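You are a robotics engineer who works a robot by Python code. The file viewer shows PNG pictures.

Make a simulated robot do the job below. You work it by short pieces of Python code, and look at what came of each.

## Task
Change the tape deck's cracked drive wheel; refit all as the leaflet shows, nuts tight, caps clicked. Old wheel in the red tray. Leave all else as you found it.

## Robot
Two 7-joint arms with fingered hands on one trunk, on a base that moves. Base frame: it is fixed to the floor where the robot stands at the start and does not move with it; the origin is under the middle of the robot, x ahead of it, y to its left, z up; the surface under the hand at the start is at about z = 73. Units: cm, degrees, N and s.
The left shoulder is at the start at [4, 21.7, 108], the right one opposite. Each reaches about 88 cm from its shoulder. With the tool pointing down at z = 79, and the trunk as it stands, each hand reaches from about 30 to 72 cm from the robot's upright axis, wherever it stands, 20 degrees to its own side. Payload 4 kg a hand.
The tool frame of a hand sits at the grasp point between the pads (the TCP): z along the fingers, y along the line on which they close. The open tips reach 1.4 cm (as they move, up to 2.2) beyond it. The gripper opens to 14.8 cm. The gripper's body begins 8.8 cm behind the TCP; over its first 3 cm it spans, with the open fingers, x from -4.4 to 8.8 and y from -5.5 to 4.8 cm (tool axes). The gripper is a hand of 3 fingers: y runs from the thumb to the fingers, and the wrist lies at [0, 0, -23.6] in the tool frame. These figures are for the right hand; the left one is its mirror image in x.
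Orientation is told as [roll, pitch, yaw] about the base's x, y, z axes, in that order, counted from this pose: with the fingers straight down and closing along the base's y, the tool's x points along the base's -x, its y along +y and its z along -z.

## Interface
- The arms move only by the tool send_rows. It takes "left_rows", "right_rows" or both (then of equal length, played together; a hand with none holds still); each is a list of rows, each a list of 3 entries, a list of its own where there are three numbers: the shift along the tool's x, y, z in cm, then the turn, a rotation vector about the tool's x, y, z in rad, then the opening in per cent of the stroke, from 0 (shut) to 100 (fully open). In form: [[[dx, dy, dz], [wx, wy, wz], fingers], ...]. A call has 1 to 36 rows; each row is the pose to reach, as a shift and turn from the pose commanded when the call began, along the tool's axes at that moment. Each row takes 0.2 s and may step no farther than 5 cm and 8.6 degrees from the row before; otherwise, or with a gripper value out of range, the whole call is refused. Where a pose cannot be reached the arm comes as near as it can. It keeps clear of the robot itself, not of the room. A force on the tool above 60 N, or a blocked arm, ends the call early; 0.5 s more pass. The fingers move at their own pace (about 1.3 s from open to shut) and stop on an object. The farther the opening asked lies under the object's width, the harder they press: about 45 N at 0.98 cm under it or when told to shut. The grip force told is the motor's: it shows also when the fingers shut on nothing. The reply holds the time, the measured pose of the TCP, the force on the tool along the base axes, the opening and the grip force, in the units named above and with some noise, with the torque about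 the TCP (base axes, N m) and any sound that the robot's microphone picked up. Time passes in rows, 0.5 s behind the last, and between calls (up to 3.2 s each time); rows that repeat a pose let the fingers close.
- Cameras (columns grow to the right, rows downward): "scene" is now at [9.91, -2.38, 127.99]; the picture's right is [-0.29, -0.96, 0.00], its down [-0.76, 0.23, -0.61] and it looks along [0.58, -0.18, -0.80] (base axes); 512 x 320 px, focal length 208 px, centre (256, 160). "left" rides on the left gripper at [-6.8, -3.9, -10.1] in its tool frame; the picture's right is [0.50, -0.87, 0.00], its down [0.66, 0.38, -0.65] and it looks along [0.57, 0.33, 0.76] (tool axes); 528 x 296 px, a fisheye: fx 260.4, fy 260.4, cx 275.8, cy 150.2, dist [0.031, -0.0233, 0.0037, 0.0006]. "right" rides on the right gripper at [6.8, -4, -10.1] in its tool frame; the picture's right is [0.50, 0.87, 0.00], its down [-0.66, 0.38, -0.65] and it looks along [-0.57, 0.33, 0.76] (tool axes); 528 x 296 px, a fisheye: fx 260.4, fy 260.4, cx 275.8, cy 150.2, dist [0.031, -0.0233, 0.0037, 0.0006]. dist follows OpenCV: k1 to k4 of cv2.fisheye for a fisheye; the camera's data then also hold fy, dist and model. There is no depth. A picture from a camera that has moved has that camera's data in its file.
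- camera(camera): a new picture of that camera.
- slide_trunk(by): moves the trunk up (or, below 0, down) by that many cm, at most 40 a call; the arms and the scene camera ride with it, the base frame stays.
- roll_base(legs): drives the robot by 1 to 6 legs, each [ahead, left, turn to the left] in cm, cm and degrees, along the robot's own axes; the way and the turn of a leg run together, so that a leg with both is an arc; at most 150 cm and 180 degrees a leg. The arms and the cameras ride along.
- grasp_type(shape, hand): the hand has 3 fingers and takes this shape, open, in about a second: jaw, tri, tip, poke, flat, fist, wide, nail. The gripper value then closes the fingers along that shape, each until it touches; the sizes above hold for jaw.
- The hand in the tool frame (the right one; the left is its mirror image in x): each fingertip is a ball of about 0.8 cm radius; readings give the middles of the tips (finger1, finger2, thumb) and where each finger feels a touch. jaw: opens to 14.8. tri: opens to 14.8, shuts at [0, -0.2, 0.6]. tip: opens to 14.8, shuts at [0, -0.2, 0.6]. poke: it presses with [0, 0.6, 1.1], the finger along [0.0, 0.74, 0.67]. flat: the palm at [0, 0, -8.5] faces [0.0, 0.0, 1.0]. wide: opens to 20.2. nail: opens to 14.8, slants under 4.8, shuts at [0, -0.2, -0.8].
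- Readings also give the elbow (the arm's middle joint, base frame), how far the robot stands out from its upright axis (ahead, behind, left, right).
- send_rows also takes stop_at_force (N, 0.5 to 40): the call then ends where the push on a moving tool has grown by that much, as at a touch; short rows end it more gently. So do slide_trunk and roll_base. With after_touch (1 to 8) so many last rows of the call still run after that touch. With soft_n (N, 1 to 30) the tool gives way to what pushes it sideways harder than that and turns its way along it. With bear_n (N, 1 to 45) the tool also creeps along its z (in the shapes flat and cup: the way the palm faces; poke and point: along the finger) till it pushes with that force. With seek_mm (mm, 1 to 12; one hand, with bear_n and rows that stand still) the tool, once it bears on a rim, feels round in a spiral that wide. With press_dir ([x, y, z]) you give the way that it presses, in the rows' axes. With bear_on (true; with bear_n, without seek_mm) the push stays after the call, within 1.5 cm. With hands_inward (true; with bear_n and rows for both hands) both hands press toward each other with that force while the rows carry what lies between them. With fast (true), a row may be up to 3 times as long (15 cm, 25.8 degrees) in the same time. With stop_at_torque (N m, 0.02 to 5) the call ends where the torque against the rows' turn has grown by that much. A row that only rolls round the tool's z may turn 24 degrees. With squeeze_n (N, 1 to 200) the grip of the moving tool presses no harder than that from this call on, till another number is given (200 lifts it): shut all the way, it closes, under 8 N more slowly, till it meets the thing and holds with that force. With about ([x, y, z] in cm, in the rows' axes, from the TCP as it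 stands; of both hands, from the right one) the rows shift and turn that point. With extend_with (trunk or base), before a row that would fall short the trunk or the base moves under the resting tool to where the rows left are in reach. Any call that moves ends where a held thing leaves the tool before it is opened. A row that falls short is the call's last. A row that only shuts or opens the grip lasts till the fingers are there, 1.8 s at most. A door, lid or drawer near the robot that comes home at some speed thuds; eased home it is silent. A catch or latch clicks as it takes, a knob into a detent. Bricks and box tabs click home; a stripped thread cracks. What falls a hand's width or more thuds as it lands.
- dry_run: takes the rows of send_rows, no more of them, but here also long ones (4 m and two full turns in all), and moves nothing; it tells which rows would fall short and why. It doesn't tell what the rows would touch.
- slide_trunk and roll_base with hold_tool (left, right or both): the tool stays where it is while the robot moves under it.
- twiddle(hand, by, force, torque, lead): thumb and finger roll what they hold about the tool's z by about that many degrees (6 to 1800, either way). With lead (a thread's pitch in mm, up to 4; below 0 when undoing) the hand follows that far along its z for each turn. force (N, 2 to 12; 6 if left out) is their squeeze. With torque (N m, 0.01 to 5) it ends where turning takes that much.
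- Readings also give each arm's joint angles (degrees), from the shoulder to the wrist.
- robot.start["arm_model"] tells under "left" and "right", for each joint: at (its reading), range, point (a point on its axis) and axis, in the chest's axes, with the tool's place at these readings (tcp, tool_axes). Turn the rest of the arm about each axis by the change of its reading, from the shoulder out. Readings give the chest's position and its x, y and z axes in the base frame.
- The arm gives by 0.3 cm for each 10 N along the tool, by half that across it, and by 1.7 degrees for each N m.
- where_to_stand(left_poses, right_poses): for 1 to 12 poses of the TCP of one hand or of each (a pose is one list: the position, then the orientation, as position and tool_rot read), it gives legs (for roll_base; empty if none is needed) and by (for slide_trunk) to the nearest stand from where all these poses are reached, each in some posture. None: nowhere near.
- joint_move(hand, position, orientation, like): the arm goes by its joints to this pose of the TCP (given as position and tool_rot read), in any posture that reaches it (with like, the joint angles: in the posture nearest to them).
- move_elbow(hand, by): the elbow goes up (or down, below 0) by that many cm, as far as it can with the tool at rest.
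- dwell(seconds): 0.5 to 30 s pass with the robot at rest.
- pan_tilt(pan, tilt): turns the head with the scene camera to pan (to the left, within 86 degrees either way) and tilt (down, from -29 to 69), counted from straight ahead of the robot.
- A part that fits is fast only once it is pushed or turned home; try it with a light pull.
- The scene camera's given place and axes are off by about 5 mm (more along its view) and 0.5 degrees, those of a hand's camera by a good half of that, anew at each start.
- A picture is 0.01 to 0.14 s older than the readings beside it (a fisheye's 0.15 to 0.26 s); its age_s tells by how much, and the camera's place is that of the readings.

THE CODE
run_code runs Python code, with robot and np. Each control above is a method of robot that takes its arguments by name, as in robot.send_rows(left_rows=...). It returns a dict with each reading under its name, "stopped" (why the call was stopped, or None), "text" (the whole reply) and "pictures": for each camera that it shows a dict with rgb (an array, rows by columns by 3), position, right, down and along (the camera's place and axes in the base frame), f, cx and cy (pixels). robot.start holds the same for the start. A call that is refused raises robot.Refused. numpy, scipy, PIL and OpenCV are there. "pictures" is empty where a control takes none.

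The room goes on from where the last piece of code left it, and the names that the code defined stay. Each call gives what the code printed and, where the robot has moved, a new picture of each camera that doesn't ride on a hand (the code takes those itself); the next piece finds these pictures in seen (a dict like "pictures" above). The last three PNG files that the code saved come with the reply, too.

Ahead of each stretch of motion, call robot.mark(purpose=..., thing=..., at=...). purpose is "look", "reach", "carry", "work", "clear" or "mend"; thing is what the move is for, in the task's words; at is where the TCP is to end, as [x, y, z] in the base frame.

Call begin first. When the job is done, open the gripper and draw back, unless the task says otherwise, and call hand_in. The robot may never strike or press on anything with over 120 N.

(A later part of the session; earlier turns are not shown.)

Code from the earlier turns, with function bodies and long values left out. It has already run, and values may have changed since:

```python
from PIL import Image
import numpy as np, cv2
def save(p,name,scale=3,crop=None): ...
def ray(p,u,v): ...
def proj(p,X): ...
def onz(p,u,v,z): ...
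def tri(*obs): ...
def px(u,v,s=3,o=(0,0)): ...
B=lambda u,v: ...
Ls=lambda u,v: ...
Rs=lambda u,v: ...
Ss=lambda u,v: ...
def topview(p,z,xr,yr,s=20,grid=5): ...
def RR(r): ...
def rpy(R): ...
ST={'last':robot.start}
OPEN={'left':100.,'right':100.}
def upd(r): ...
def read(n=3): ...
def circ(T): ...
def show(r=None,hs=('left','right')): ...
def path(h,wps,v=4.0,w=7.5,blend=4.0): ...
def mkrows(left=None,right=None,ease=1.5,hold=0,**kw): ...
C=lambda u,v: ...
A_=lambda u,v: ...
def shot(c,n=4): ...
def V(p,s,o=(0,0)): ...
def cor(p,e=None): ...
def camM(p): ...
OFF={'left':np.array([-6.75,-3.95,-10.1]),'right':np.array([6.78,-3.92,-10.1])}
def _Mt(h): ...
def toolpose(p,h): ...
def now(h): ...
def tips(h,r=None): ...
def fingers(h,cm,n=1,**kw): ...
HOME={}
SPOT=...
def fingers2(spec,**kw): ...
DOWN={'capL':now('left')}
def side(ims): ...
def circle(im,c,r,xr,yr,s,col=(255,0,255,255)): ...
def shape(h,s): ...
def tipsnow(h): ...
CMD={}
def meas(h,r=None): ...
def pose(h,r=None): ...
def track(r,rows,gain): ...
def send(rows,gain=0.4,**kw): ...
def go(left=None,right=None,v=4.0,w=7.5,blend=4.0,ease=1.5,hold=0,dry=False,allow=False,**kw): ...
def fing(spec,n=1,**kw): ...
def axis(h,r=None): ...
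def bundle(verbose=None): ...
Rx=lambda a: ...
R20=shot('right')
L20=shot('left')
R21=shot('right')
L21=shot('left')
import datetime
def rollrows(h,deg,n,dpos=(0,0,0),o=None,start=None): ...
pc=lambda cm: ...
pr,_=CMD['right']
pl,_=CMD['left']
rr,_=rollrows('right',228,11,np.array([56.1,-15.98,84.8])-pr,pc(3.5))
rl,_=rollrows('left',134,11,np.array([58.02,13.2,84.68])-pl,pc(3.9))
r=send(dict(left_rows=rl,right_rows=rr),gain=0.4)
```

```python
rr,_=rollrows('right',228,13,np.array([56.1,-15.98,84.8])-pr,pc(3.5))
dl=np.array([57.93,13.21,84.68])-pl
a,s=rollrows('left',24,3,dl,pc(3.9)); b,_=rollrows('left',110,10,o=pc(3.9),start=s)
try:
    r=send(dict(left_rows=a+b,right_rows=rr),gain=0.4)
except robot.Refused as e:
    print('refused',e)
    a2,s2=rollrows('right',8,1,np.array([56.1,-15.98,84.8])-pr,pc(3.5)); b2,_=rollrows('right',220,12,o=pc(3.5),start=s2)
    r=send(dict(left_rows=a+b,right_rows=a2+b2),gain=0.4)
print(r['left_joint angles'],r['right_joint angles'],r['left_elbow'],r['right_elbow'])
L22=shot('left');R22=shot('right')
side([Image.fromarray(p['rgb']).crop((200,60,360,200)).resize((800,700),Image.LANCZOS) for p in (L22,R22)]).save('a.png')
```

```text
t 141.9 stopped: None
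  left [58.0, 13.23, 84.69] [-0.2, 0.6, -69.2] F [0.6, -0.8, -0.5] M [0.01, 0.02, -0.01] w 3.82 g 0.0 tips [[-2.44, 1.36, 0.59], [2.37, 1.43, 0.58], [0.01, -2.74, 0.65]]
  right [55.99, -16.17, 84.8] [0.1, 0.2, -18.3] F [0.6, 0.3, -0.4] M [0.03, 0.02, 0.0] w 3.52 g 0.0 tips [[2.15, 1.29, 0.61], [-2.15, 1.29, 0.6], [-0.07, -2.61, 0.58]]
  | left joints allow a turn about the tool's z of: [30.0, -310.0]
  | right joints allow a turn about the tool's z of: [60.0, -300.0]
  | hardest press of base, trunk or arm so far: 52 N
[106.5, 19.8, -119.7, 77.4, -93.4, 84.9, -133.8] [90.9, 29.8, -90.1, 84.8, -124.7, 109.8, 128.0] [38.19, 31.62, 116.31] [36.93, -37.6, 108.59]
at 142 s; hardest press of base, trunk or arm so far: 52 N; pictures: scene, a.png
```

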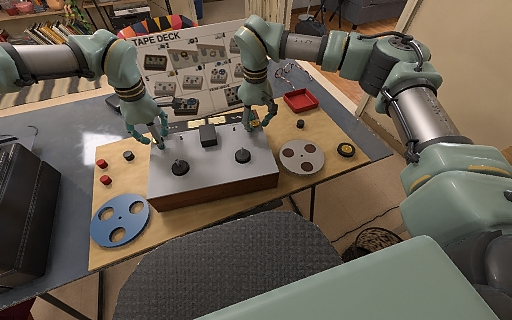

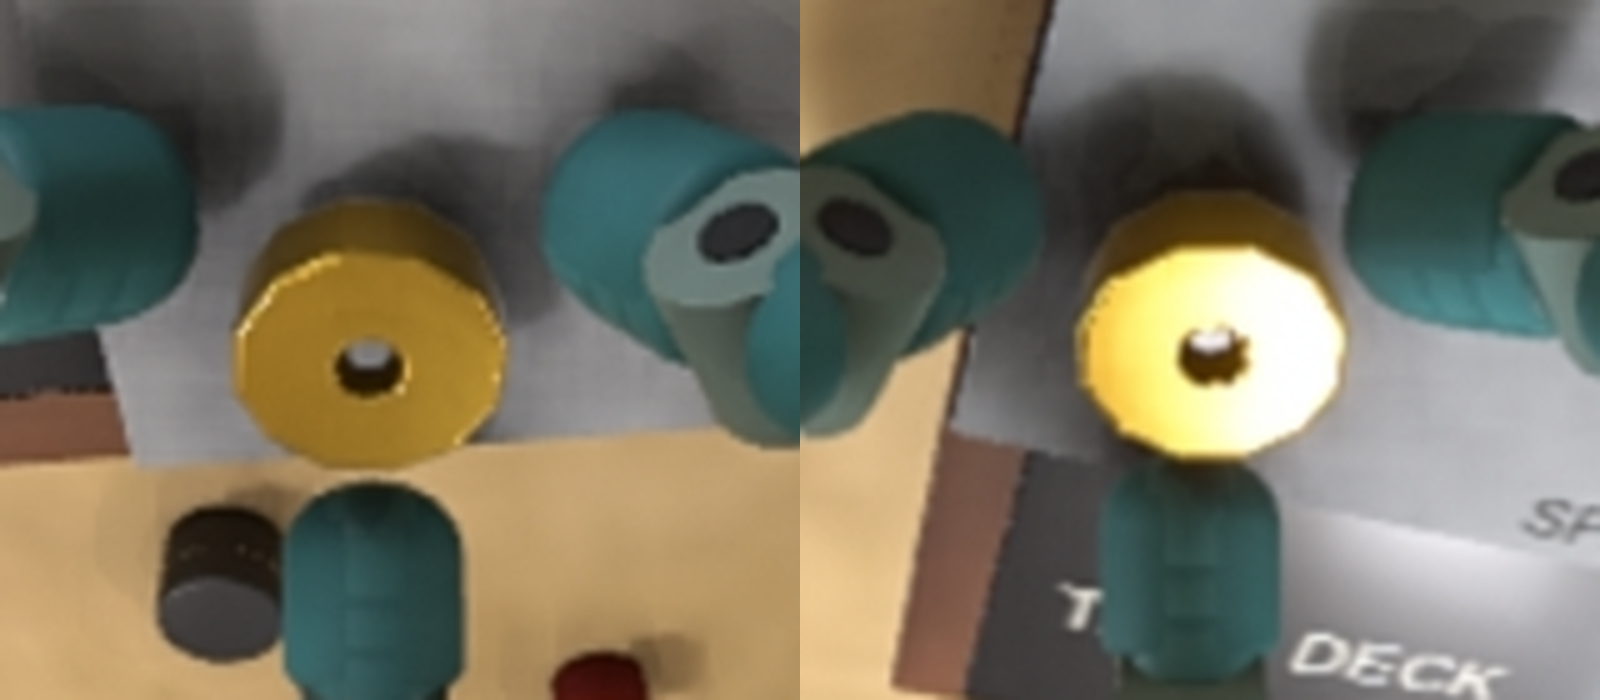

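```python
robot.mark(purpose='work',thing='brass nuts',at=[57.95,13.22,84.7])
r=fing({'left':0,'right':0},squeeze_n=9)
AX={h:[axis(h)[0]] for h in OFF}; HOME['nutL']=meas('left')
rl,_=rollrows('left',-10,3); rr,_=rollrows('right',-10,3)
r=send(dict(left_rows=rl,right_rows=rr),gain=0.3)
L23=shot('left');R23=shot('right')
side([Image.fromarray(p['rgb']).crop((200,60,360,200)).resize((800,700),Image.LANCZOS) for p in (L23,R23)]).save('a.png')
```

```text
t 144.5 stopped: None
  left [58.0, 13.18, 84.69] [-0.2, 0.6, -69.2] F [-0.9, -1.3, 1.5] M [-0.09, 0.01, 0.03] w 2.0 g 8.9 tips [[-1.58, 0.94, 0.59], [1.62, 1.02, 0.49], [-0.06, -1.74, 0.56]]
  right [55.95, -16.16, 84.76] [0.2, 0.2, -18.2] F [-1.1, 0.9, -0.4] M [0.02, -0.01, 0.02] w 2.14 g 9.1 tips [[1.74, 0.91, 0.59], [-1.58, 1.02, 0.63], [0.0, -1.68, 0.53]]
  | left_mean force: [-0.6, -0.62, 0.27]
  | left_touch: [[-1.16, 0.58, 0.6], [1.19, 0.58, 0.48], [0.07, -1.19, 0.6]]
  | right_mean force: [-0.74, 0.41, 0.03]
  | right_touch: [[1.2, 0.84, 0.58], [-1.22, 0.61, 0.68], [-0.06, -1.14, 0.48]]
  | left joints allow a turn about the tool's z of: [30.0, -310.0]
  | right joints allow a turn about the tool's z of: [60.0, -300.0]
  | hardest press of base, trunk or arm so far: 52 N
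left TCP [58.02 13.12 84.71] [ -0.2   0.6 -69.2] centre in tool [0.04 0.09] dia 2.06 axis [58.08 13.2  84.16]
right TCP [ 56.03 -16.16  84.72] [  0.2   0.3 -18.3] centre in tool [0.05 0.16] dia 2.09 axis [ 56.03 -15.99  84.14]
t 145.7 stopped: None
  left [58.03, 13.21, 84.65] [-0.2, 0.4, -59.1] F [-2.7, 0.4, 3.1] M [-0.04, 0.02, -0.04] w 1.97 g 9.3 tips [[-1.66, 0.92, 0.52], [1.62, 1.02, 0.49], [-0.06, -1.74, 0.56]]
  right [55.96, -16.16, 84.8] [-0.2, 0.2, -8.5] F [-1.0, 1.3, 0.2] M [0.01, 0.04, 0.0] w 2.1 g 9.1 tips [[1.69, 1.04, 0.58], [-1.67, 0.86, 0.68], [-0.04, -1.7, 0.62]]
  | left_touch: [[-1.18, 0.51, 0.56], [1.22, 0.63, 0.5], [0.02, -1.33, 0.55]]
  | right_touch: [[1.05, 0.94, 0.62], [-1.19, 0.63, 0.58], [-0.06, -1.1, 0.57]]
  | left joints allow a turn about the tool's z of: [40.0, -300.0]
  | right joints allow a turn about the tool's z of: [70.0, -290.0]
  | hardest press of base, trunk or arm so far: 52 N
at 146 s; hardest press of base, trunk or arm so far: 52 N; pictures: scene, a.png
```

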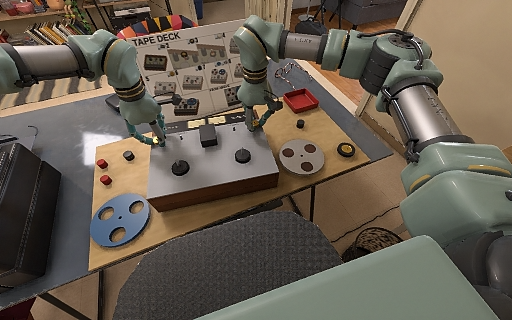

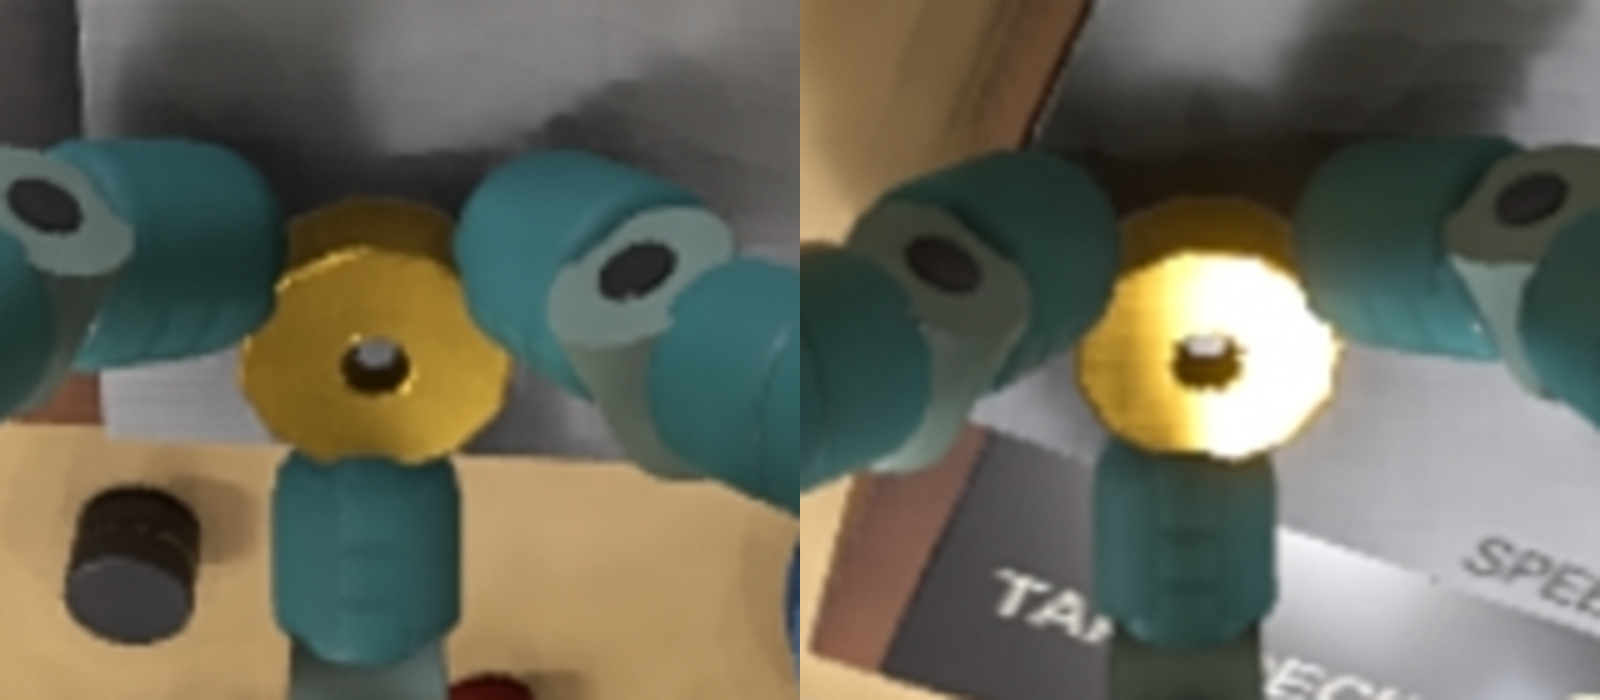

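```python
TURN={'left':-10.,'right':-370.}
def nutpics(name='a.png'):
    a,b=shot('left'),shot('right')
    side([Image.fromarray(p['rgb']).crop((200,60,360,200)).resize((800,700),Image.LANCZOS) for p in (a,b)]).save(name); return a,b
rl,_=rollrows('left',-260,12,[0,0,0.25]); rr,_=rollrows('right',-260,12,[0,0,0.25])
r=send(dict(left_rows=rl+rl[-1:]*2,right_rows=rr+rr[-1:]*2),gain=0.0)
for h in OFF: TURN[h]-=260; AX[h].append(axis(h)[0]); print(CMD[h][0].round(2))
print(r['left_joint angles'],r['right_joint angles'],r['left_elbow'],r['right_elbow'])
nutpics();
```

```text
t 149.2 stopped: None
  left [57.95, 13.18, 84.74] [-0.4, -0.3, -159.0] F [-2.5, -1.7, -1.3] M [-0.03, 0.02, -0.02] w 1.95 g 9.3 tips [[-1.66, 0.92, 0.52], [1.62, 1.02, 0.49], [0.11, -1.74, 0.6]]
  right [56.07, -15.98, 84.96] [-0.1, 0.1, -107.9] F [-1.9, 4.7, -1.9] M [0.08, -0.01, -0.02] w 2.12 g 9.2 tips [[1.66, 0.77, 0.61], [-1.57, 0.87, 0.47], [0.01, -1.86, 0.65]]
  | left_mean force: [-1.33, -1.87, -0.8]
  | left_touch: [[-1.36, 0.66, 0.57], [1.15, 0.58, 0.5], [-0.01, -1.12, 0.58]]
  | right_mean force: [-1.97, 4.59, -1.88]
  | right_touch: [[1.16, 0.83, 0.65], [-1.03, 0.61, 0.47], [-0.08, -1.19, 0.6]]
  | left joints allow a turn about the tool's z of: [300.0, -40.0]
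  | right joints allow a turn about the tool's z of: [330.0, -30.0]
  | hardest press of base, trunk or arm so far: 52 N
left TCP [57.94 13.13 84.76] [  -0.4   -0.3 -159. ] centre in tool [0.01 0.11] dia 2.11 axis [57.98 13.03 84.22]
[57.99 13.16 84.95]
right TCP [ 56.1  -15.89  84.92] [-1.000e-01  1.000e-01 -1.079e+02] centre in tool [ 0.02 -0.03] dia 2.05 axis [ 56.08 -15.86  84.35]
[ 56.05 -16.12  85.02]
[103.6, 21.2, -114.2, 77.3, -99.2, 89.4, 135.7] [104.7, 27.2, -114.0, 85.1, -101.0, 88.3, -134.9] [38.37, 32.42, 115.2] [37.14, -35.95, 115.49]
at 149 s; hardest press of base, trunk or arm so far: 52 N; pictures: scene, a.png
```

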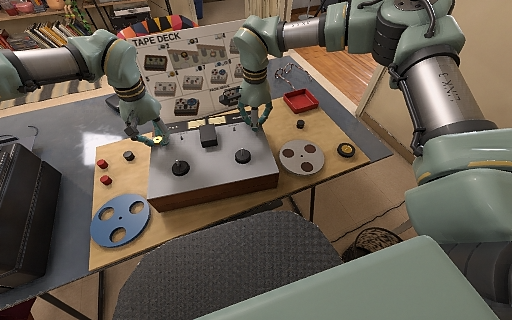

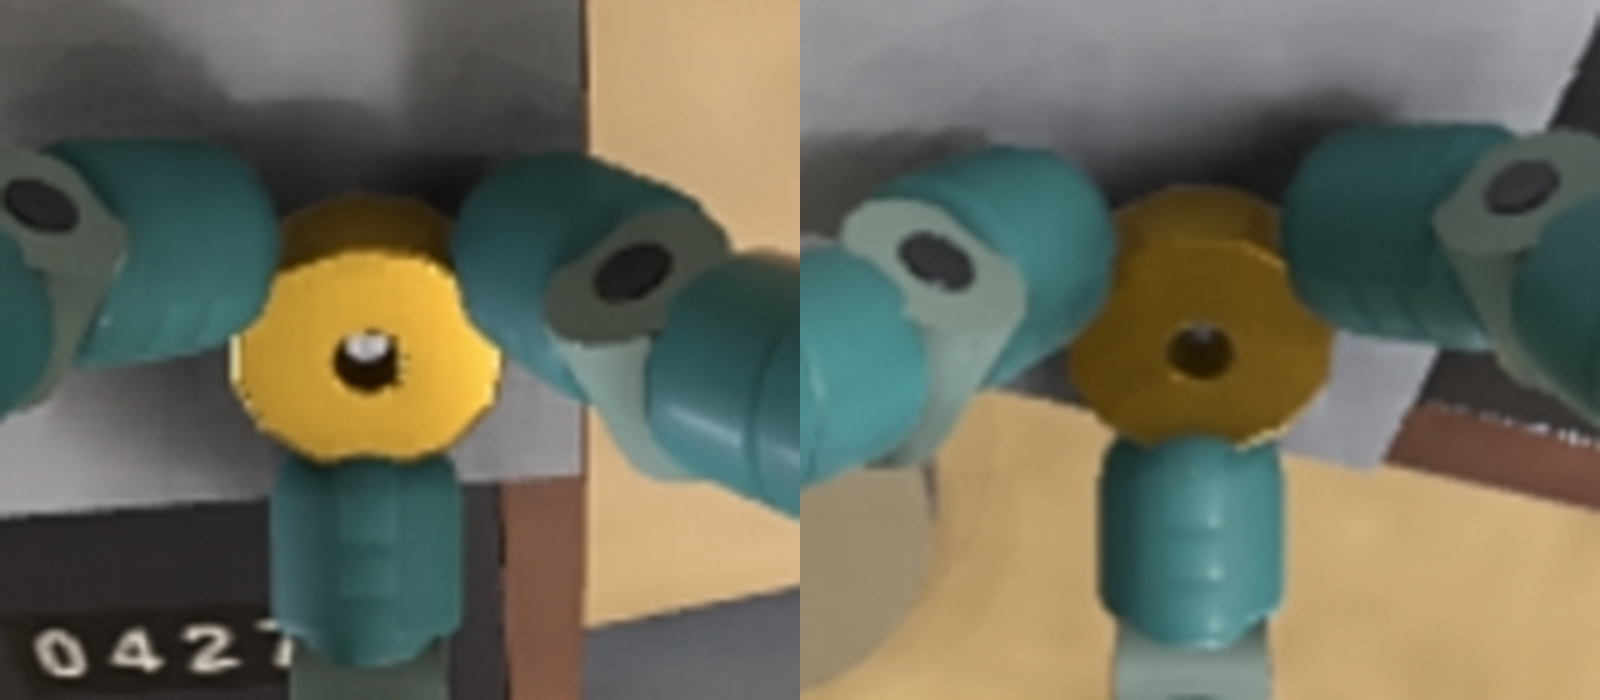

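```python
L24,R24=shot('left',8),shot('right',8)
a=side([Image.fromarray(p['rgb']).crop((240,100,310,160)).resize((560,480),Image.BICUBIC) for p in (L22,L23,L24)])
b=side([Image.fromarray(p['rgb']).crop((245,100,315,160)).resize((560,480),Image.BICUBIC) for p in (R22,R23,R24)])
im=Image.new('RGB',(a.width,960)); im.paste(a,(0,0)); im.paste(b,(0,480)); im.save('a.png')
for p,u in ((L22,274),(L23,275),(L24,273)):
    print(np.asarray(p['rgb'])[124:143,u-1:u+2,2].mean(1).round().astype(int), np.asarray(p['rgb'])[124:143,u-1:u+2,0].mean(1).round().astype(int))
```

```text
[ 38  40  45  54  82 107 119 124 121  66  15   5   2   0   7  29  51  41
  39] [154 156 153 139 133 127 125 126 125  77  36  33  36  40  69 115 157 155
 155]
[ 36  40  48  55  75  93 103 106  94  50  12   3   0   0  12  36  44  40
  37] [143 144 142 124 112 105 104 105  98  62  32  31  34  40  77 122 145 146
 143]
[ 57  56  58 123 155 165 160 130  50   7   3   1   0   0  20  52  60  54
  52] [198 177 143 166 170 169 162 135  61  26  28  31  33  54 111 172 198 198
 196]
at 149 s; hardest press of base, trunk or arm so far: 52 N; pictures: a.png
```

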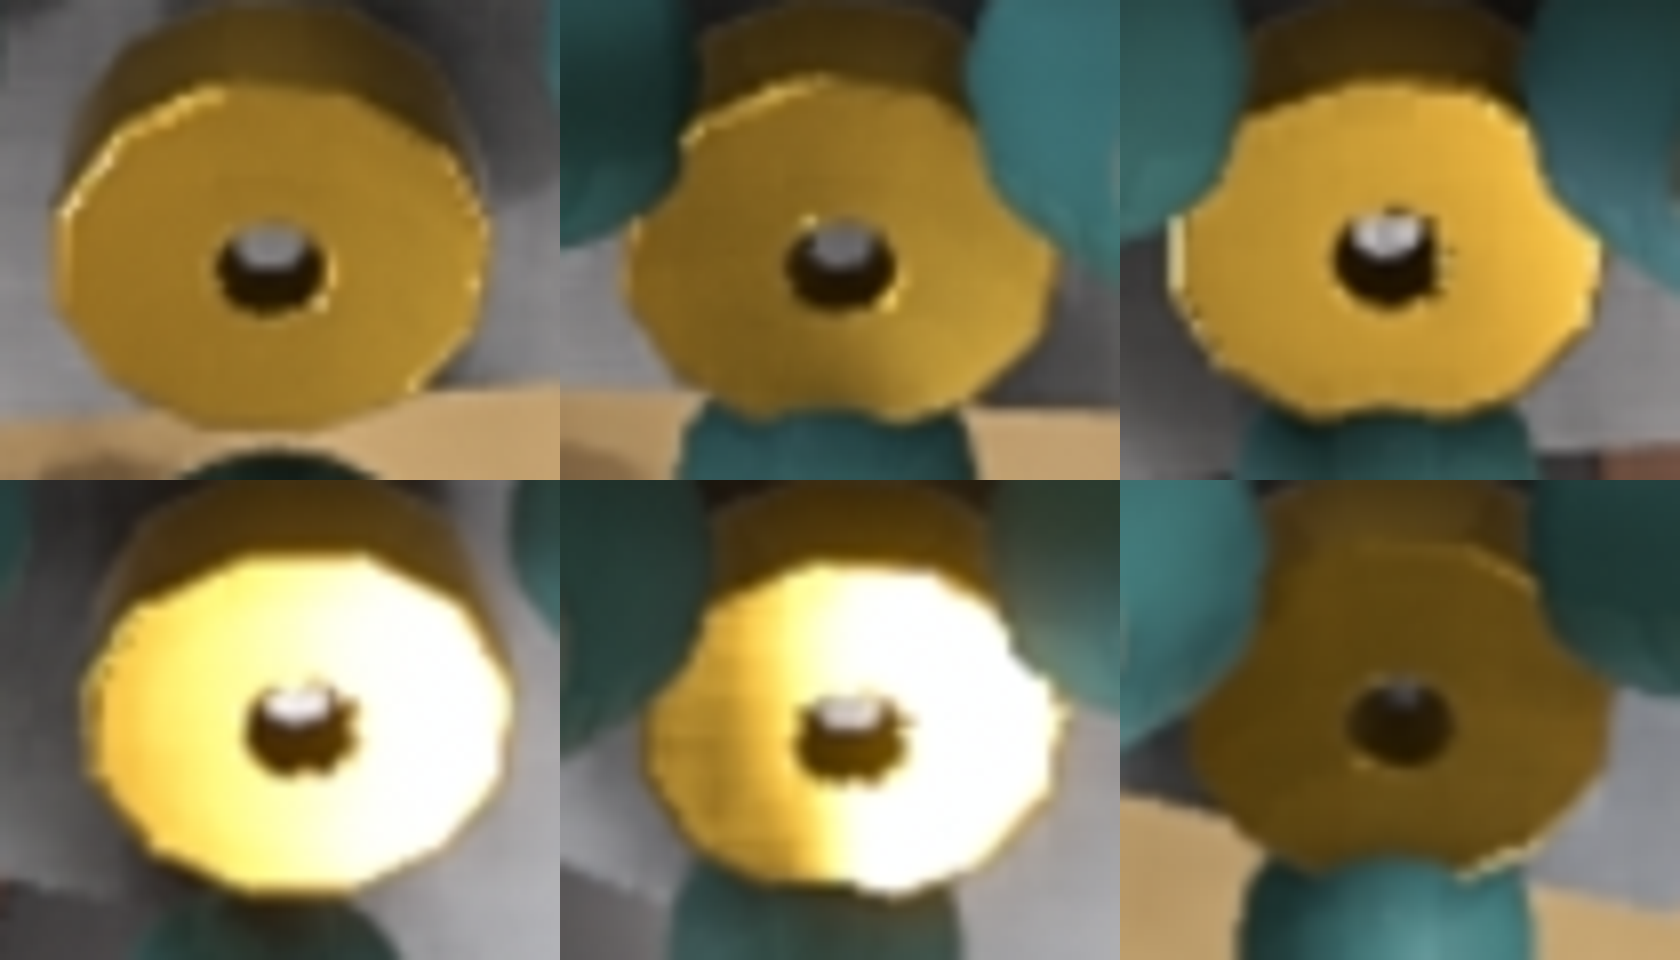

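```python
NUT={'left':np.array([58.02,13.16]),'right':np.array([56.08,-15.96])}; Z0={'left':84.68,'right':84.7}; PITCH=0.1
def cycle(hs,deg=-275,back=None,pre=0.2,sq=9):
    rows={}; back=-deg if back is None else back
    for h in hs:
        p,R=CMD[h]; z=Z0[h]-PITCH*TURN[h]/360
        rs=[[[0,0,0],[0,0,0],pc(3.5)]]
        a,s=rollrows(h,back,13,np.r_[NUT[h],z]-p,pc(3.5)); rs+=a
        rs.append([a[-1][0],a[-1][1],0.])
        b,s=rollrows(h,deg,13,[0,0,-PITCH*deg/360+pre],0.,start=s); rs+=b+b[-1:]*2
        rows[h+'_rows']=rs
    r=send(rows,gain=0.0,squeeze_n=sq)
    for h in hs: TURN[h]+=deg; AX[h].append(axis(h)[0]); print('   turns',round(TURN[h]/360,2),'cmd',CMD[h][0].round(2),'j7',r[h+'_joint angles'][-1],'elbow',r[h+'_elbow'])
    return r
robot.mark(purpose='work',thing='brass nuts',at=[58.02,13.16,85.0])
r=cycle(['left','right']); nutpics();
```

```text
t 158.4 stopped: None
  left [58.05, 13.15, 84.8] [-0.5, -0.3, -158.7] F [-1.8, 0.6, -2.3] M [0.04, 0.08, -0.03] w 2.21 g 9.0 tips [[-1.67, 0.95, 0.58], [1.43, 1.0, 0.54], [-0.02, -1.88, 0.57]]
  right [56.19, -15.96, 85.12] [-0.1, -0.1, -108.3] F [-0.2, -0.4, -3.2] M [0.06, -0.03, -0.02] w 1.99 g 8.9 tips [[1.65, 0.89, 0.65], [-1.55, 0.95, 0.44], [0.03, -1.81, 0.65]]
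  | left_mean force: [-2.68, -0.57, -2.47]
  | left_touch: [[-1.14, 0.59, 0.56], [1.04, 0.61, 0.54], [0.01, -1.24, 0.61]]
  | right_mean force: [1.11, -0.72, -2.37]
  | right_touch: [[1.38, 0.47, 0.72], [-1.09, 0.48, 0.53], [0.0, -1.32, 0.59]]
  | left joints allow a turn about the tool's z of: [300.0, -40.0]
  | right joints allow a turn about the tool's z of: [330.0, -30.0]
  | hardest press of base, trunk or arm so far: 52 N
left TCP [58.02 13.08 84.75] [  -0.4   -0.3 -158.7] centre in tool [-0.1  -0.03] dia 2.1 axis [57.9  13.08 84.19]
   turns -1.51 cmd [58.02 13.16 85.03] j7 135.8 elbow [38.41, 32.33, 114.87]
right TCP [ 56.15 -15.98  85.09] [-1.000e-01 -1.000e-01 -1.083e+02] centre in tool [0.03 0.02] dia 2.07 axis [ 56.18 -15.95  84.51]
   turns -2.51 cmd [ 56.08 -15.96  85.15] j7 -134.6 elbow [37.17, -35.73, 115.81]
at 158 s; hardest press of base, trunk or arm so far: 52 N; pictures: scene, a.png
```

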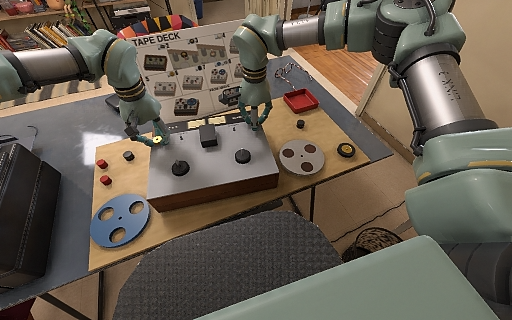

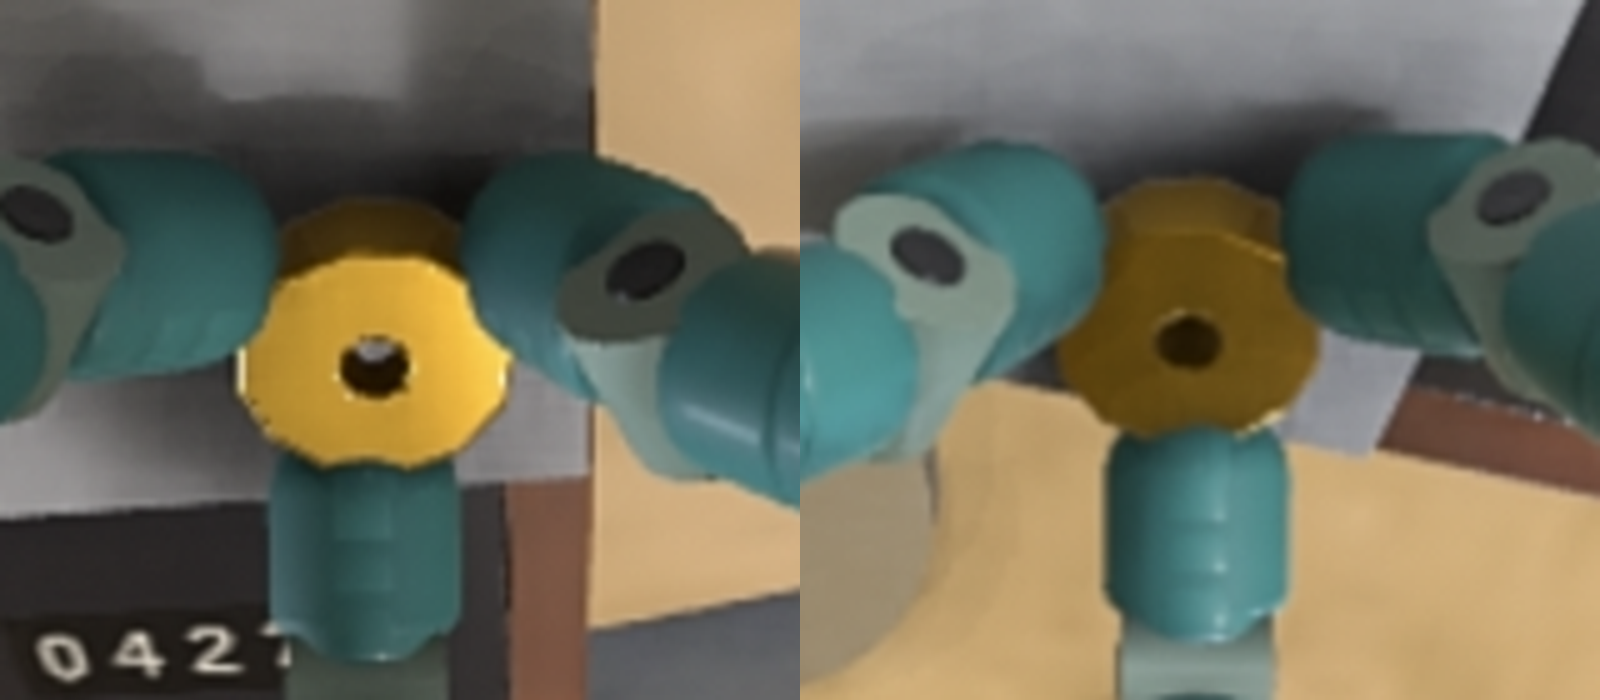

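```python
NUT['left']=np.array([57.97,13.15])
for i in range(4):
    r=cycle(['left','right'])
    if r['stopped'] or any(r[h+'_mean force'][2]>-1.0 for h in OFF): break
nutpics();
```

```text
t 167.1 stopped: None
  left [58.16, 13.39, 84.93] [-0.6, -0.3, -159.1] F [-1.5, -2.2, -3.0] M [0.02, 0.01, -0.05] w 1.95 g 8.4 tips [[-1.7, 0.95, 0.62], [1.43, 1.0, 0.54], [0.0, -1.67, 0.51]]
  right [56.13, -15.98, 85.13] [0.0, 0.0, -108.3] F [-1.0, 0.1, -0.8] M [0.0, -0.01, 0.01] w 2.16 g 8.6 tips [[1.58, 0.92, 0.49], [-1.66, 0.9, 0.52], [0.02, -1.75, 0.62]]
  | left_mean force: [-2.34, -1.59, -3.19]
  | left_touch: [[-1.13, 0.73, 0.56], [1.14, 0.62, 0.48], [0.12, -1.25, 0.64]]
  | right_mean force: [-1.32, 0.32, -0.39]
  | right_touch: [[1.1, 0.43, 0.43], [-1.21, 0.47, 0.51], [-0.02, -1.38, 0.6]]
  | left joints allow a turn about the tool's z of: [300.0, -40.0]
  | right joints allow a turn about the tool's z of: [330.0, -30.0]
  | hardest press of base, trunk or arm so far: 52 N
left TCP [58.06 13.26 84.92] [  -0.6   -0.3 -159.2] centre in tool [-0.12  0.11] dia 1.97 axis [57.98 13.12 84.37]
   turns -2.28 cmd [57.97 13.15 85.11] j7 135.1 elbow [38.31, 32.19, 114.9]
right TCP [ 56.12 -15.93  85.13] [   0.    -0.  -108.4] centre in tool [-0.03  0.07] dia 2.05 axis [ 56.18 -15.99  84.59]
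   turns -3.28 cmd [ 56.08 -15.96  85.23] j7 -134.5 elbow [37.17, -35.96, 115.84]
at 167 s; hardest press of base, trunk or arm so far: 52 N; pictures: scene, a.png
```

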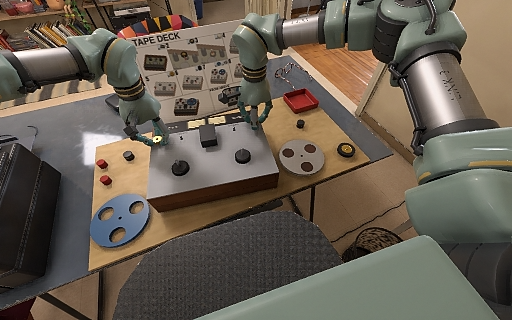

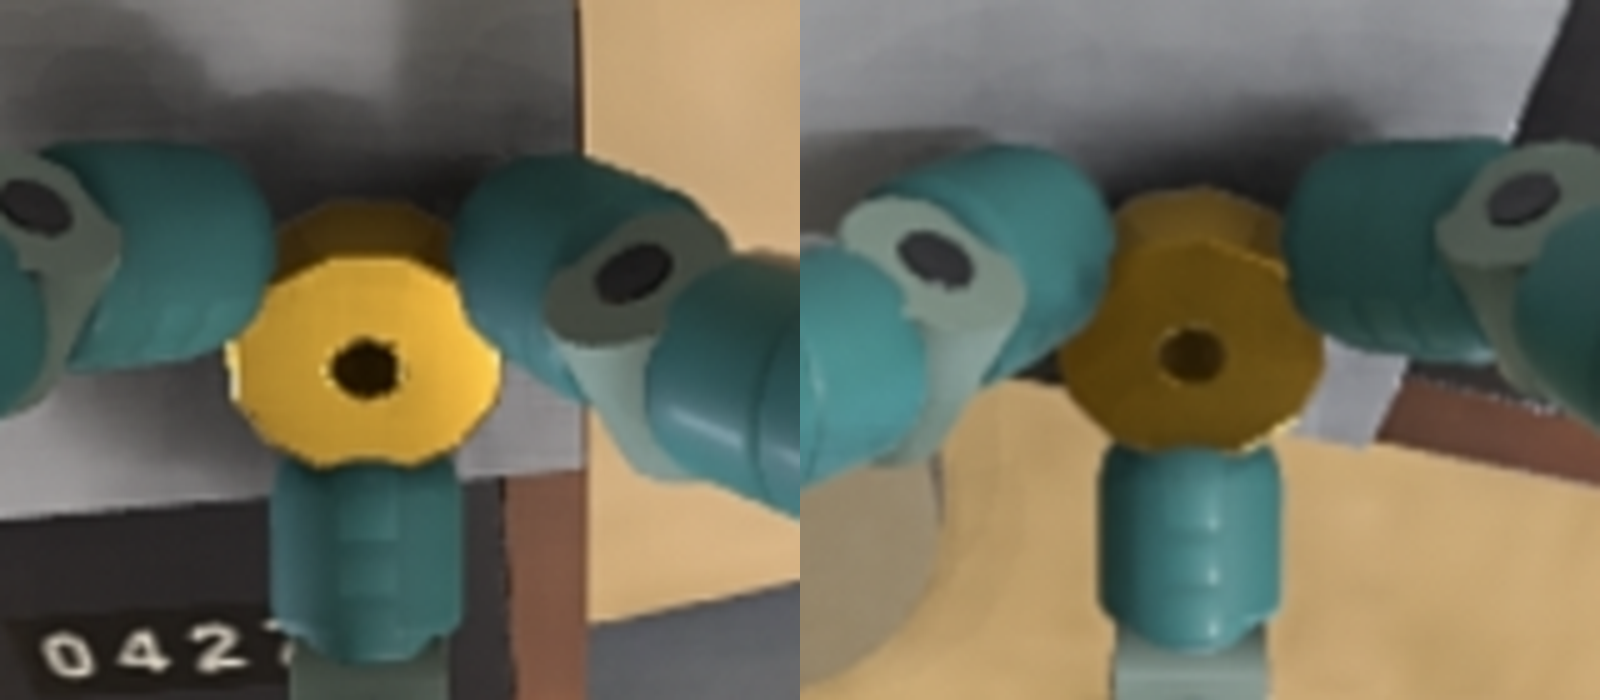

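```python
p,R=CMD['right']
robot.mark(purpose='carry',thing='right brass nut',at=SPOT['nutR']+[75.7])
r=go(right=[(p+[0,0,2.5],None,None)],v=0.4,ease=1,stop_at_force=3,squeeze_n=7)
axis('right'); R25=shot('right'); save(R25,'a.png')
```

```text
t 169.2 stopped: None
  right [56.15, -15.8, 87.64] [0.0, 0.0, -108.4] F [-0.4, 0.1, -0.1] M [0.02, -0.04, 0.02] w 2.13 g 7.5 tips [[1.73, 0.86, 0.64], [-1.66, 0.9, 0.52], [0.02, -1.75, 0.62]]
  | left_touch: [[-1.18, 0.7, 0.61], [1.12, 0.59, 0.51], [0.04, -1.25, 0.61]]
  | right_touch: [[1.21, 0.47, 0.65], [-1.23, 0.5, 0.46], [0.01, -1.29, 0.61]]
  | right joints allow a turn about the tool's z of: [340.0, -30.0]
  | hardest press of base, trunk or arm so far: 52 N
right TCP [ 56.11 -15.82  87.63] [  -0.     0.  -108.4] centre in tool [0.03 0.11] dia 2.12 axis [ 56.22 -15.83  87.04]
at 169 s; hardest press of base, trunk or arm so far: 52 N; pictures: scene, a.png
```

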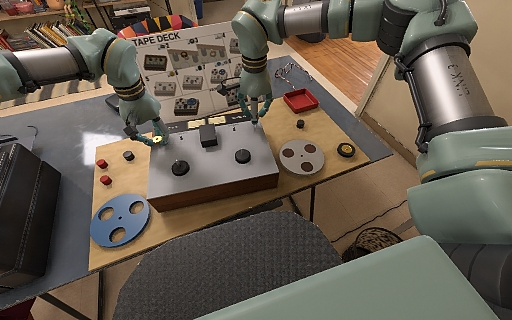

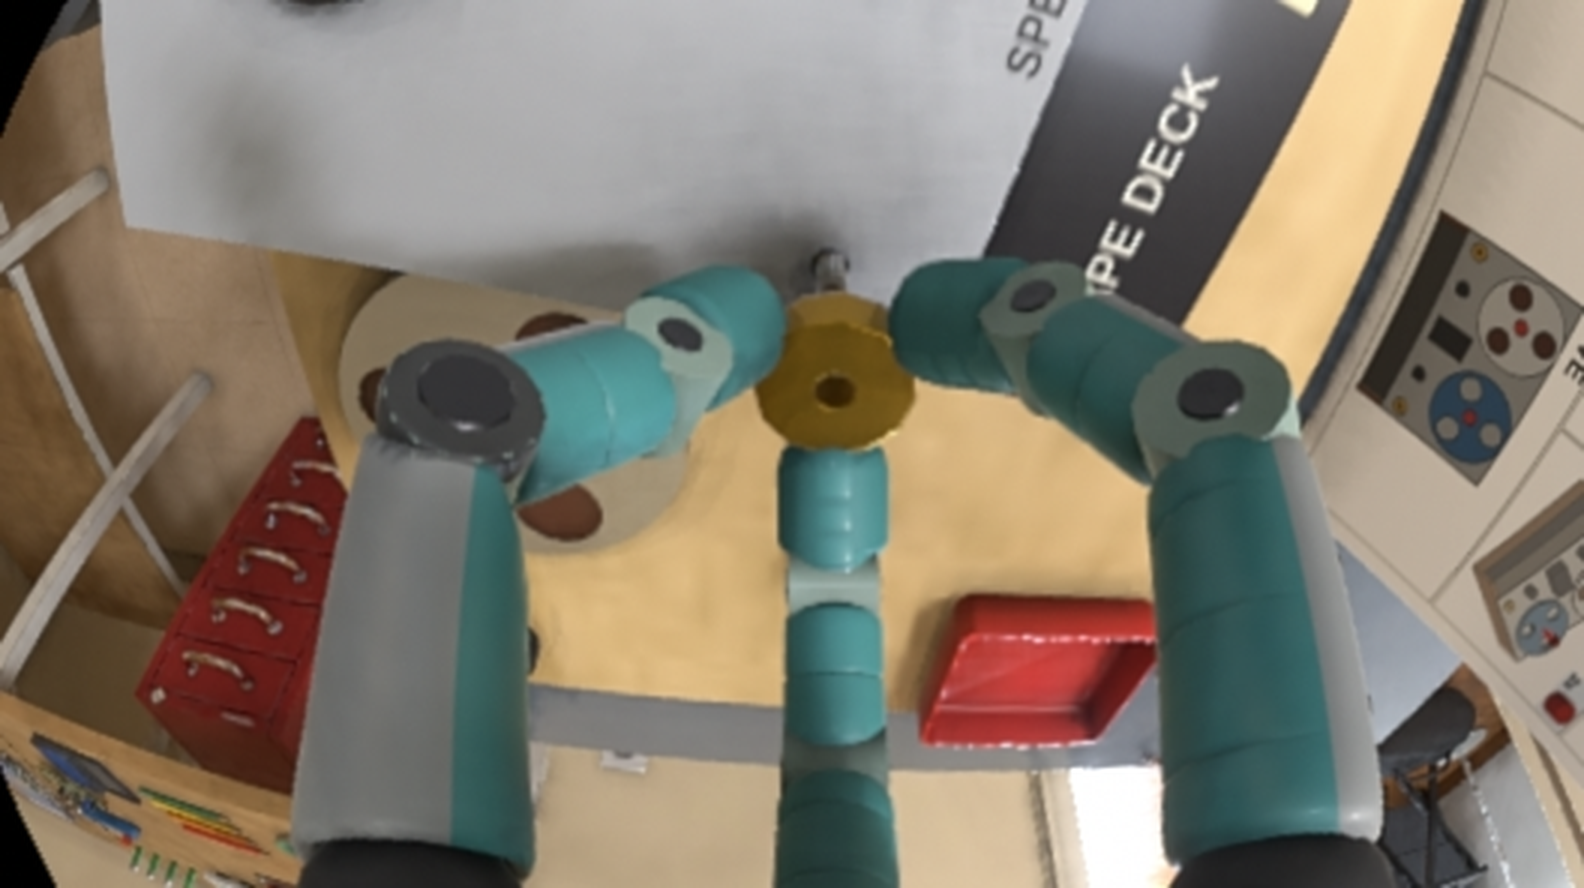

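```python
h='left'; p,R=CMD[h]; deg=-295; back=290
rs=[[[0,0,0],[0,0,0],pc(3.5)]]
a,s=rollrows(h,back,14,np.r_[NUT[h],Z0[h]-PITCH*TURN[h]/360]-p,pc(3.5)); rs+=a; rs.append([a[-1][0],a[-1][1],0.])
b,s=rollrows(h,deg,14,[0,0,-PITCH*deg/360+0.2],0.,start=s); rs+=b+b[-1:]*2
p,R=CMD['right']
r1=mkrows(right=[(SPOT['nutR']+[88.5],165,None)],v=3,w=7.5)['right_rows']
pe=np.array(SPOT['nutR']+[76.6]); end=np.r_[R.inv().apply(pe-p),(R.inv()*RR(150)).as_rotvec()]; st=np.r_[r1[-1][0],r1[-1][1]]
r1=r1+r1[-1:]*(14-len(r1)); print(len(r1))
S=(1-np.cos(np.linspace(0,np.pi,9)[1:]))/2
r2=[[(st+(end-st)*x)[:3].round(3).tolist(),(st+(end-st)*x)[3:].round(5).tolist(),0.] for x in S]
rr=[[[0,0,0],[0,0,0],0.]]+r1+r1[-1:]+r2; rr+=rr[-1:]*(len(rs)-len(rr))
robot.mark(purpose='carry',thing='right brass nut',at=SPOT['nutR']+[75.7])
r=send(dict(left_rows=rs,right_rows=rr),gain=0.0,squeeze_n=8)
TURN['left']+=deg; AX['left'].append(axis('left')[0]); print(TURN['left']/360)
assert r['stopped'] is None
r=go(right=[(SPOT['nutR']+[74.8],150,None)],v=0.25,ease=0,stop_at_force=2.5)
axis('right'); nutpics();
```

```text
14
t 178.7 stopped: None
  left [57.96, 13.17, 85.05] [-0.4, -0.3, -154.1] F [-1.8, 1.3, -0.7] M [-0.04, 0.01, -0.03] w 2.25 g 5.5 tips [[-1.52, 0.94, 0.68], [1.7, 0.98, 0.62], [-0.01, -1.92, 0.66]]
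  right [58.63, -27.19, 76.71] [0.1, 0.0, 150.0] F [0.4, 0.5, -0.9] M [0.01, 0.03, -0.02] w 2.17 g 7.6 tips [[1.61, 0.87, 0.49], [-1.76, 0.93, 0.48], [0.02, -1.75, 0.62]]
  | left_mean force: [-1.81, 0.63, -0.47]
  | left_touch: [[-0.96, 0.64, 0.63], [1.11, 0.7, 0.53], [0.08, -1.42, 0.55]]
  | right_mean force: [-0.29, -0.11, -0.31]
  | right_touch: [[1.15, 0.48, 0.52], [-1.21, 0.55, 0.44], [0.02, -1.24, 0.66]]
  | left joints allow a turn about the tool's z of: [310.0, -30.0]
  | right joints allow a turn about the tool's z of: [240.0, -120.0]
  | hardest press of base, trunk or arm so far: 52 N
left TCP [57.89 13.09 85.08] [  -0.3   -0.3 -154.2] centre in tool [ 0.1  -0.03] dia 2.18 axis [57.97 13.17 84.42]
-3.0972222222222223
t 180.5 stopped: stopped in row 7 (right hand): the force on the tool changed by as much as was asked; the commanded pose now lies on the row's line, as far along as the tool got
  right [58.86, -27.18, 75.77] [0.1, -0.1, 150.0] F [0.3, -0.3, 1.1] M [0.02, 0.0, -0.01] w 2.17 g 7.7 tips [[1.61, 0.87, 0.49], [-1.76, 0.93, 0.48], [0.02, -1.75, 0.62]]
  | left_touch: [[-0.93, 0.7, 0.62], [1.12, 0.82, 0.58], [0.07, -1.36, 0.53]]
  | right_touch: [[1.21, 0.55, 0.57], [-1.17, 0.49, 0.45], [-0.01, -1.16, 0.64]]
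  | right joints allow a turn about the tool's z of: [240.0, -120.0]
  | hardest press of base, trunk or arm so far: 52 N
  | stopped in row 7 (right hand): the force on the tool changed by as much as was asked; the commanded pose now lies on the row's line, as far along as the tool got
right TCP [ 58.83 -27.19  75.84] [ 1.000e-01 -2.000e-01  1.501e+02] centre in tool [-0.09  0.11] dia 2.12 axis [ 58.69 -27.24  75.31]
at 181 s; hardest press of base, trunk or arm so far: 52 N; pictures: scene, a.png
```

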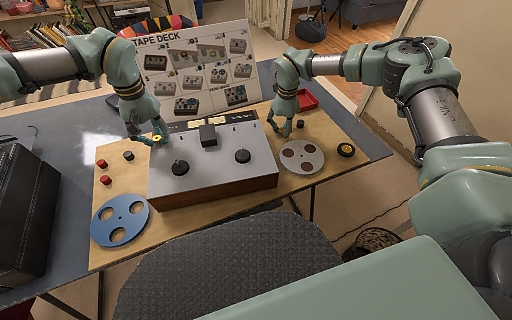

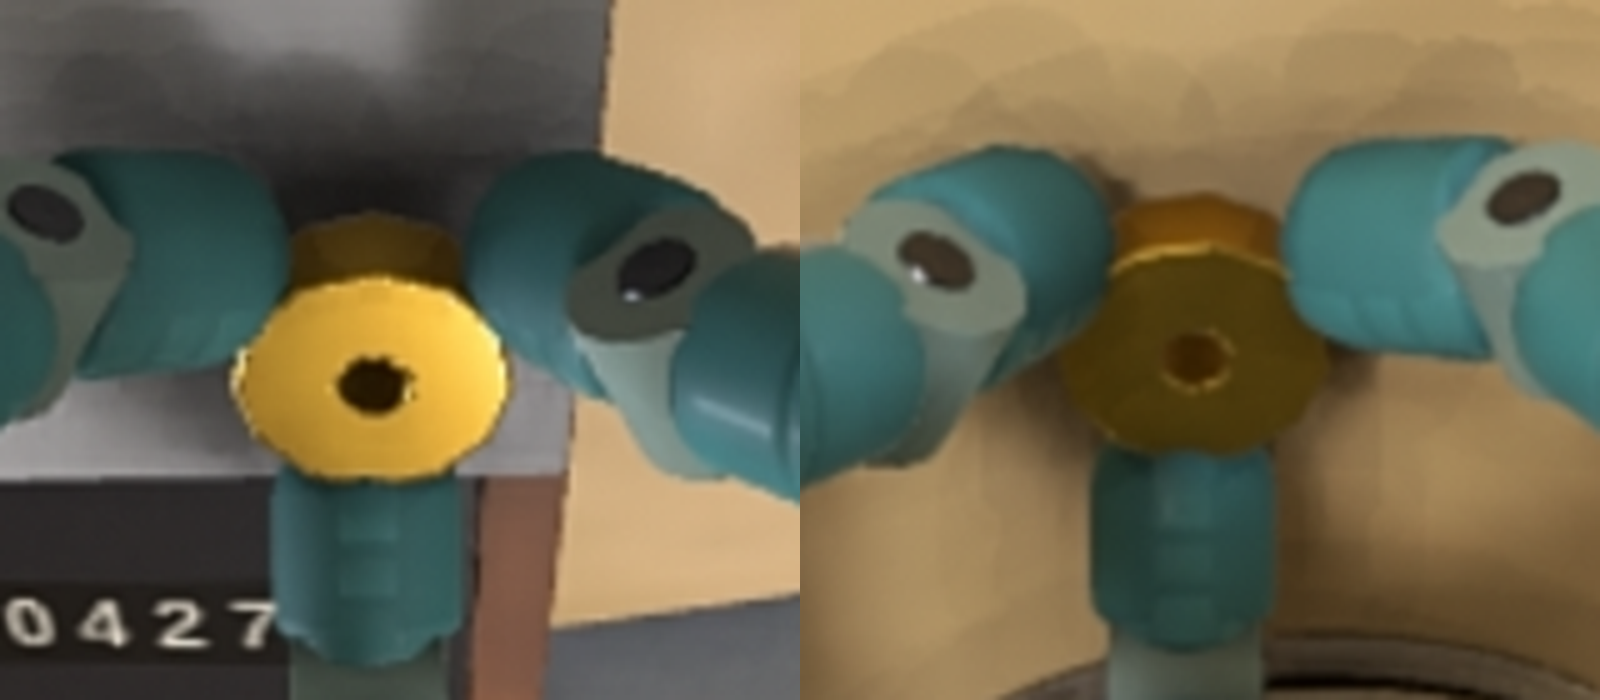

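```python
DOWN['nutR']=meas('right')
robot.mark(purpose='clear',thing='right brass nut',at=[58.8,-27.2,79])
fing({'right':3.9})
p,R=CMD['left']; q,Q=CMD['right']
robot.mark(purpose='carry',thing='left brass nut',at=SPOT['nutL']+[75.6])
r=go(left=[(p+[0,0,2.5],None,None)],right=[(q+[0,0,2.5],None,None)],v=0.4,ease=1,stop_at_force=3)
axis('left'); L25,R26=nutpics(); save(L25,'b.png')
```

```text
t 181.7 stopped: None
  right [58.79, -26.97, 75.62] [0.1, 0.0, 150.0] F [0.1, 0.2, -0.3] M [-0.01, -0.01, -0.01] w 3.85 g 0.0 tips [[2.42, 1.31, 0.68], [-2.42, 1.31, 0.63], [0.02, -2.75, 0.67]]
  | left_mean force: [-1.24, 0.04, -0.12]
  | left_touch: [[-1.07, 0.65, 0.63], [1.09, 0.78, 0.68], [0.08, -1.33, 0.56]]
  | right_mean force: [-0.04, 0.04, 0.57]
  | right joints allow a turn about the tool's z of: [240.0, -120.0]
  | hardest press of base, trunk or arm so far: 52 N
t 183.8 stopped: None
  left [57.89, 13.09, 87.51] [-0.3, -0.3, -154.3] F [1.3, -0.4, -0.6] M [-0.02, 0.01, 0.0] w 2.35 g 5.9 tips [[-1.63, 0.93, 0.61], [1.64, 1.14, 0.56], [0.0, -1.91, 0.51]]
  right [58.78, -26.98, 78.37] [0.1, 0.0, 150.0] F [0.2, -0.7, 0.0] M [-0.01, 0.02, 0.0] w 3.88 g 0.0 tips [[2.42, 1.31, 0.68], [-2.42, 1.31, 0.63], [0.02, -2.75, 0.67]]
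  | left_touch: [[-1.01, 0.74, 0.65], [1.1, 0.85, 0.59], [0.15, -1.27, 0.47]]
  | left joints allow a turn about the tool's z of: [310.0, -60.0]
  | right joints allow a turn about the tool's z of: [240.0, -120.0]
  | hardest press of base, trunk or arm so far: 52 N
left TCP [57.87 13.   87.5 ] [  -0.3   -0.3 -154.3] centre in tool [0.07 0.02] dia 2.26 axis [57.93 13.01 86.94]
at 184 s; hardest press of base, trunk or arm so far: 52 N; pictures: scene, a.png, b.png
```

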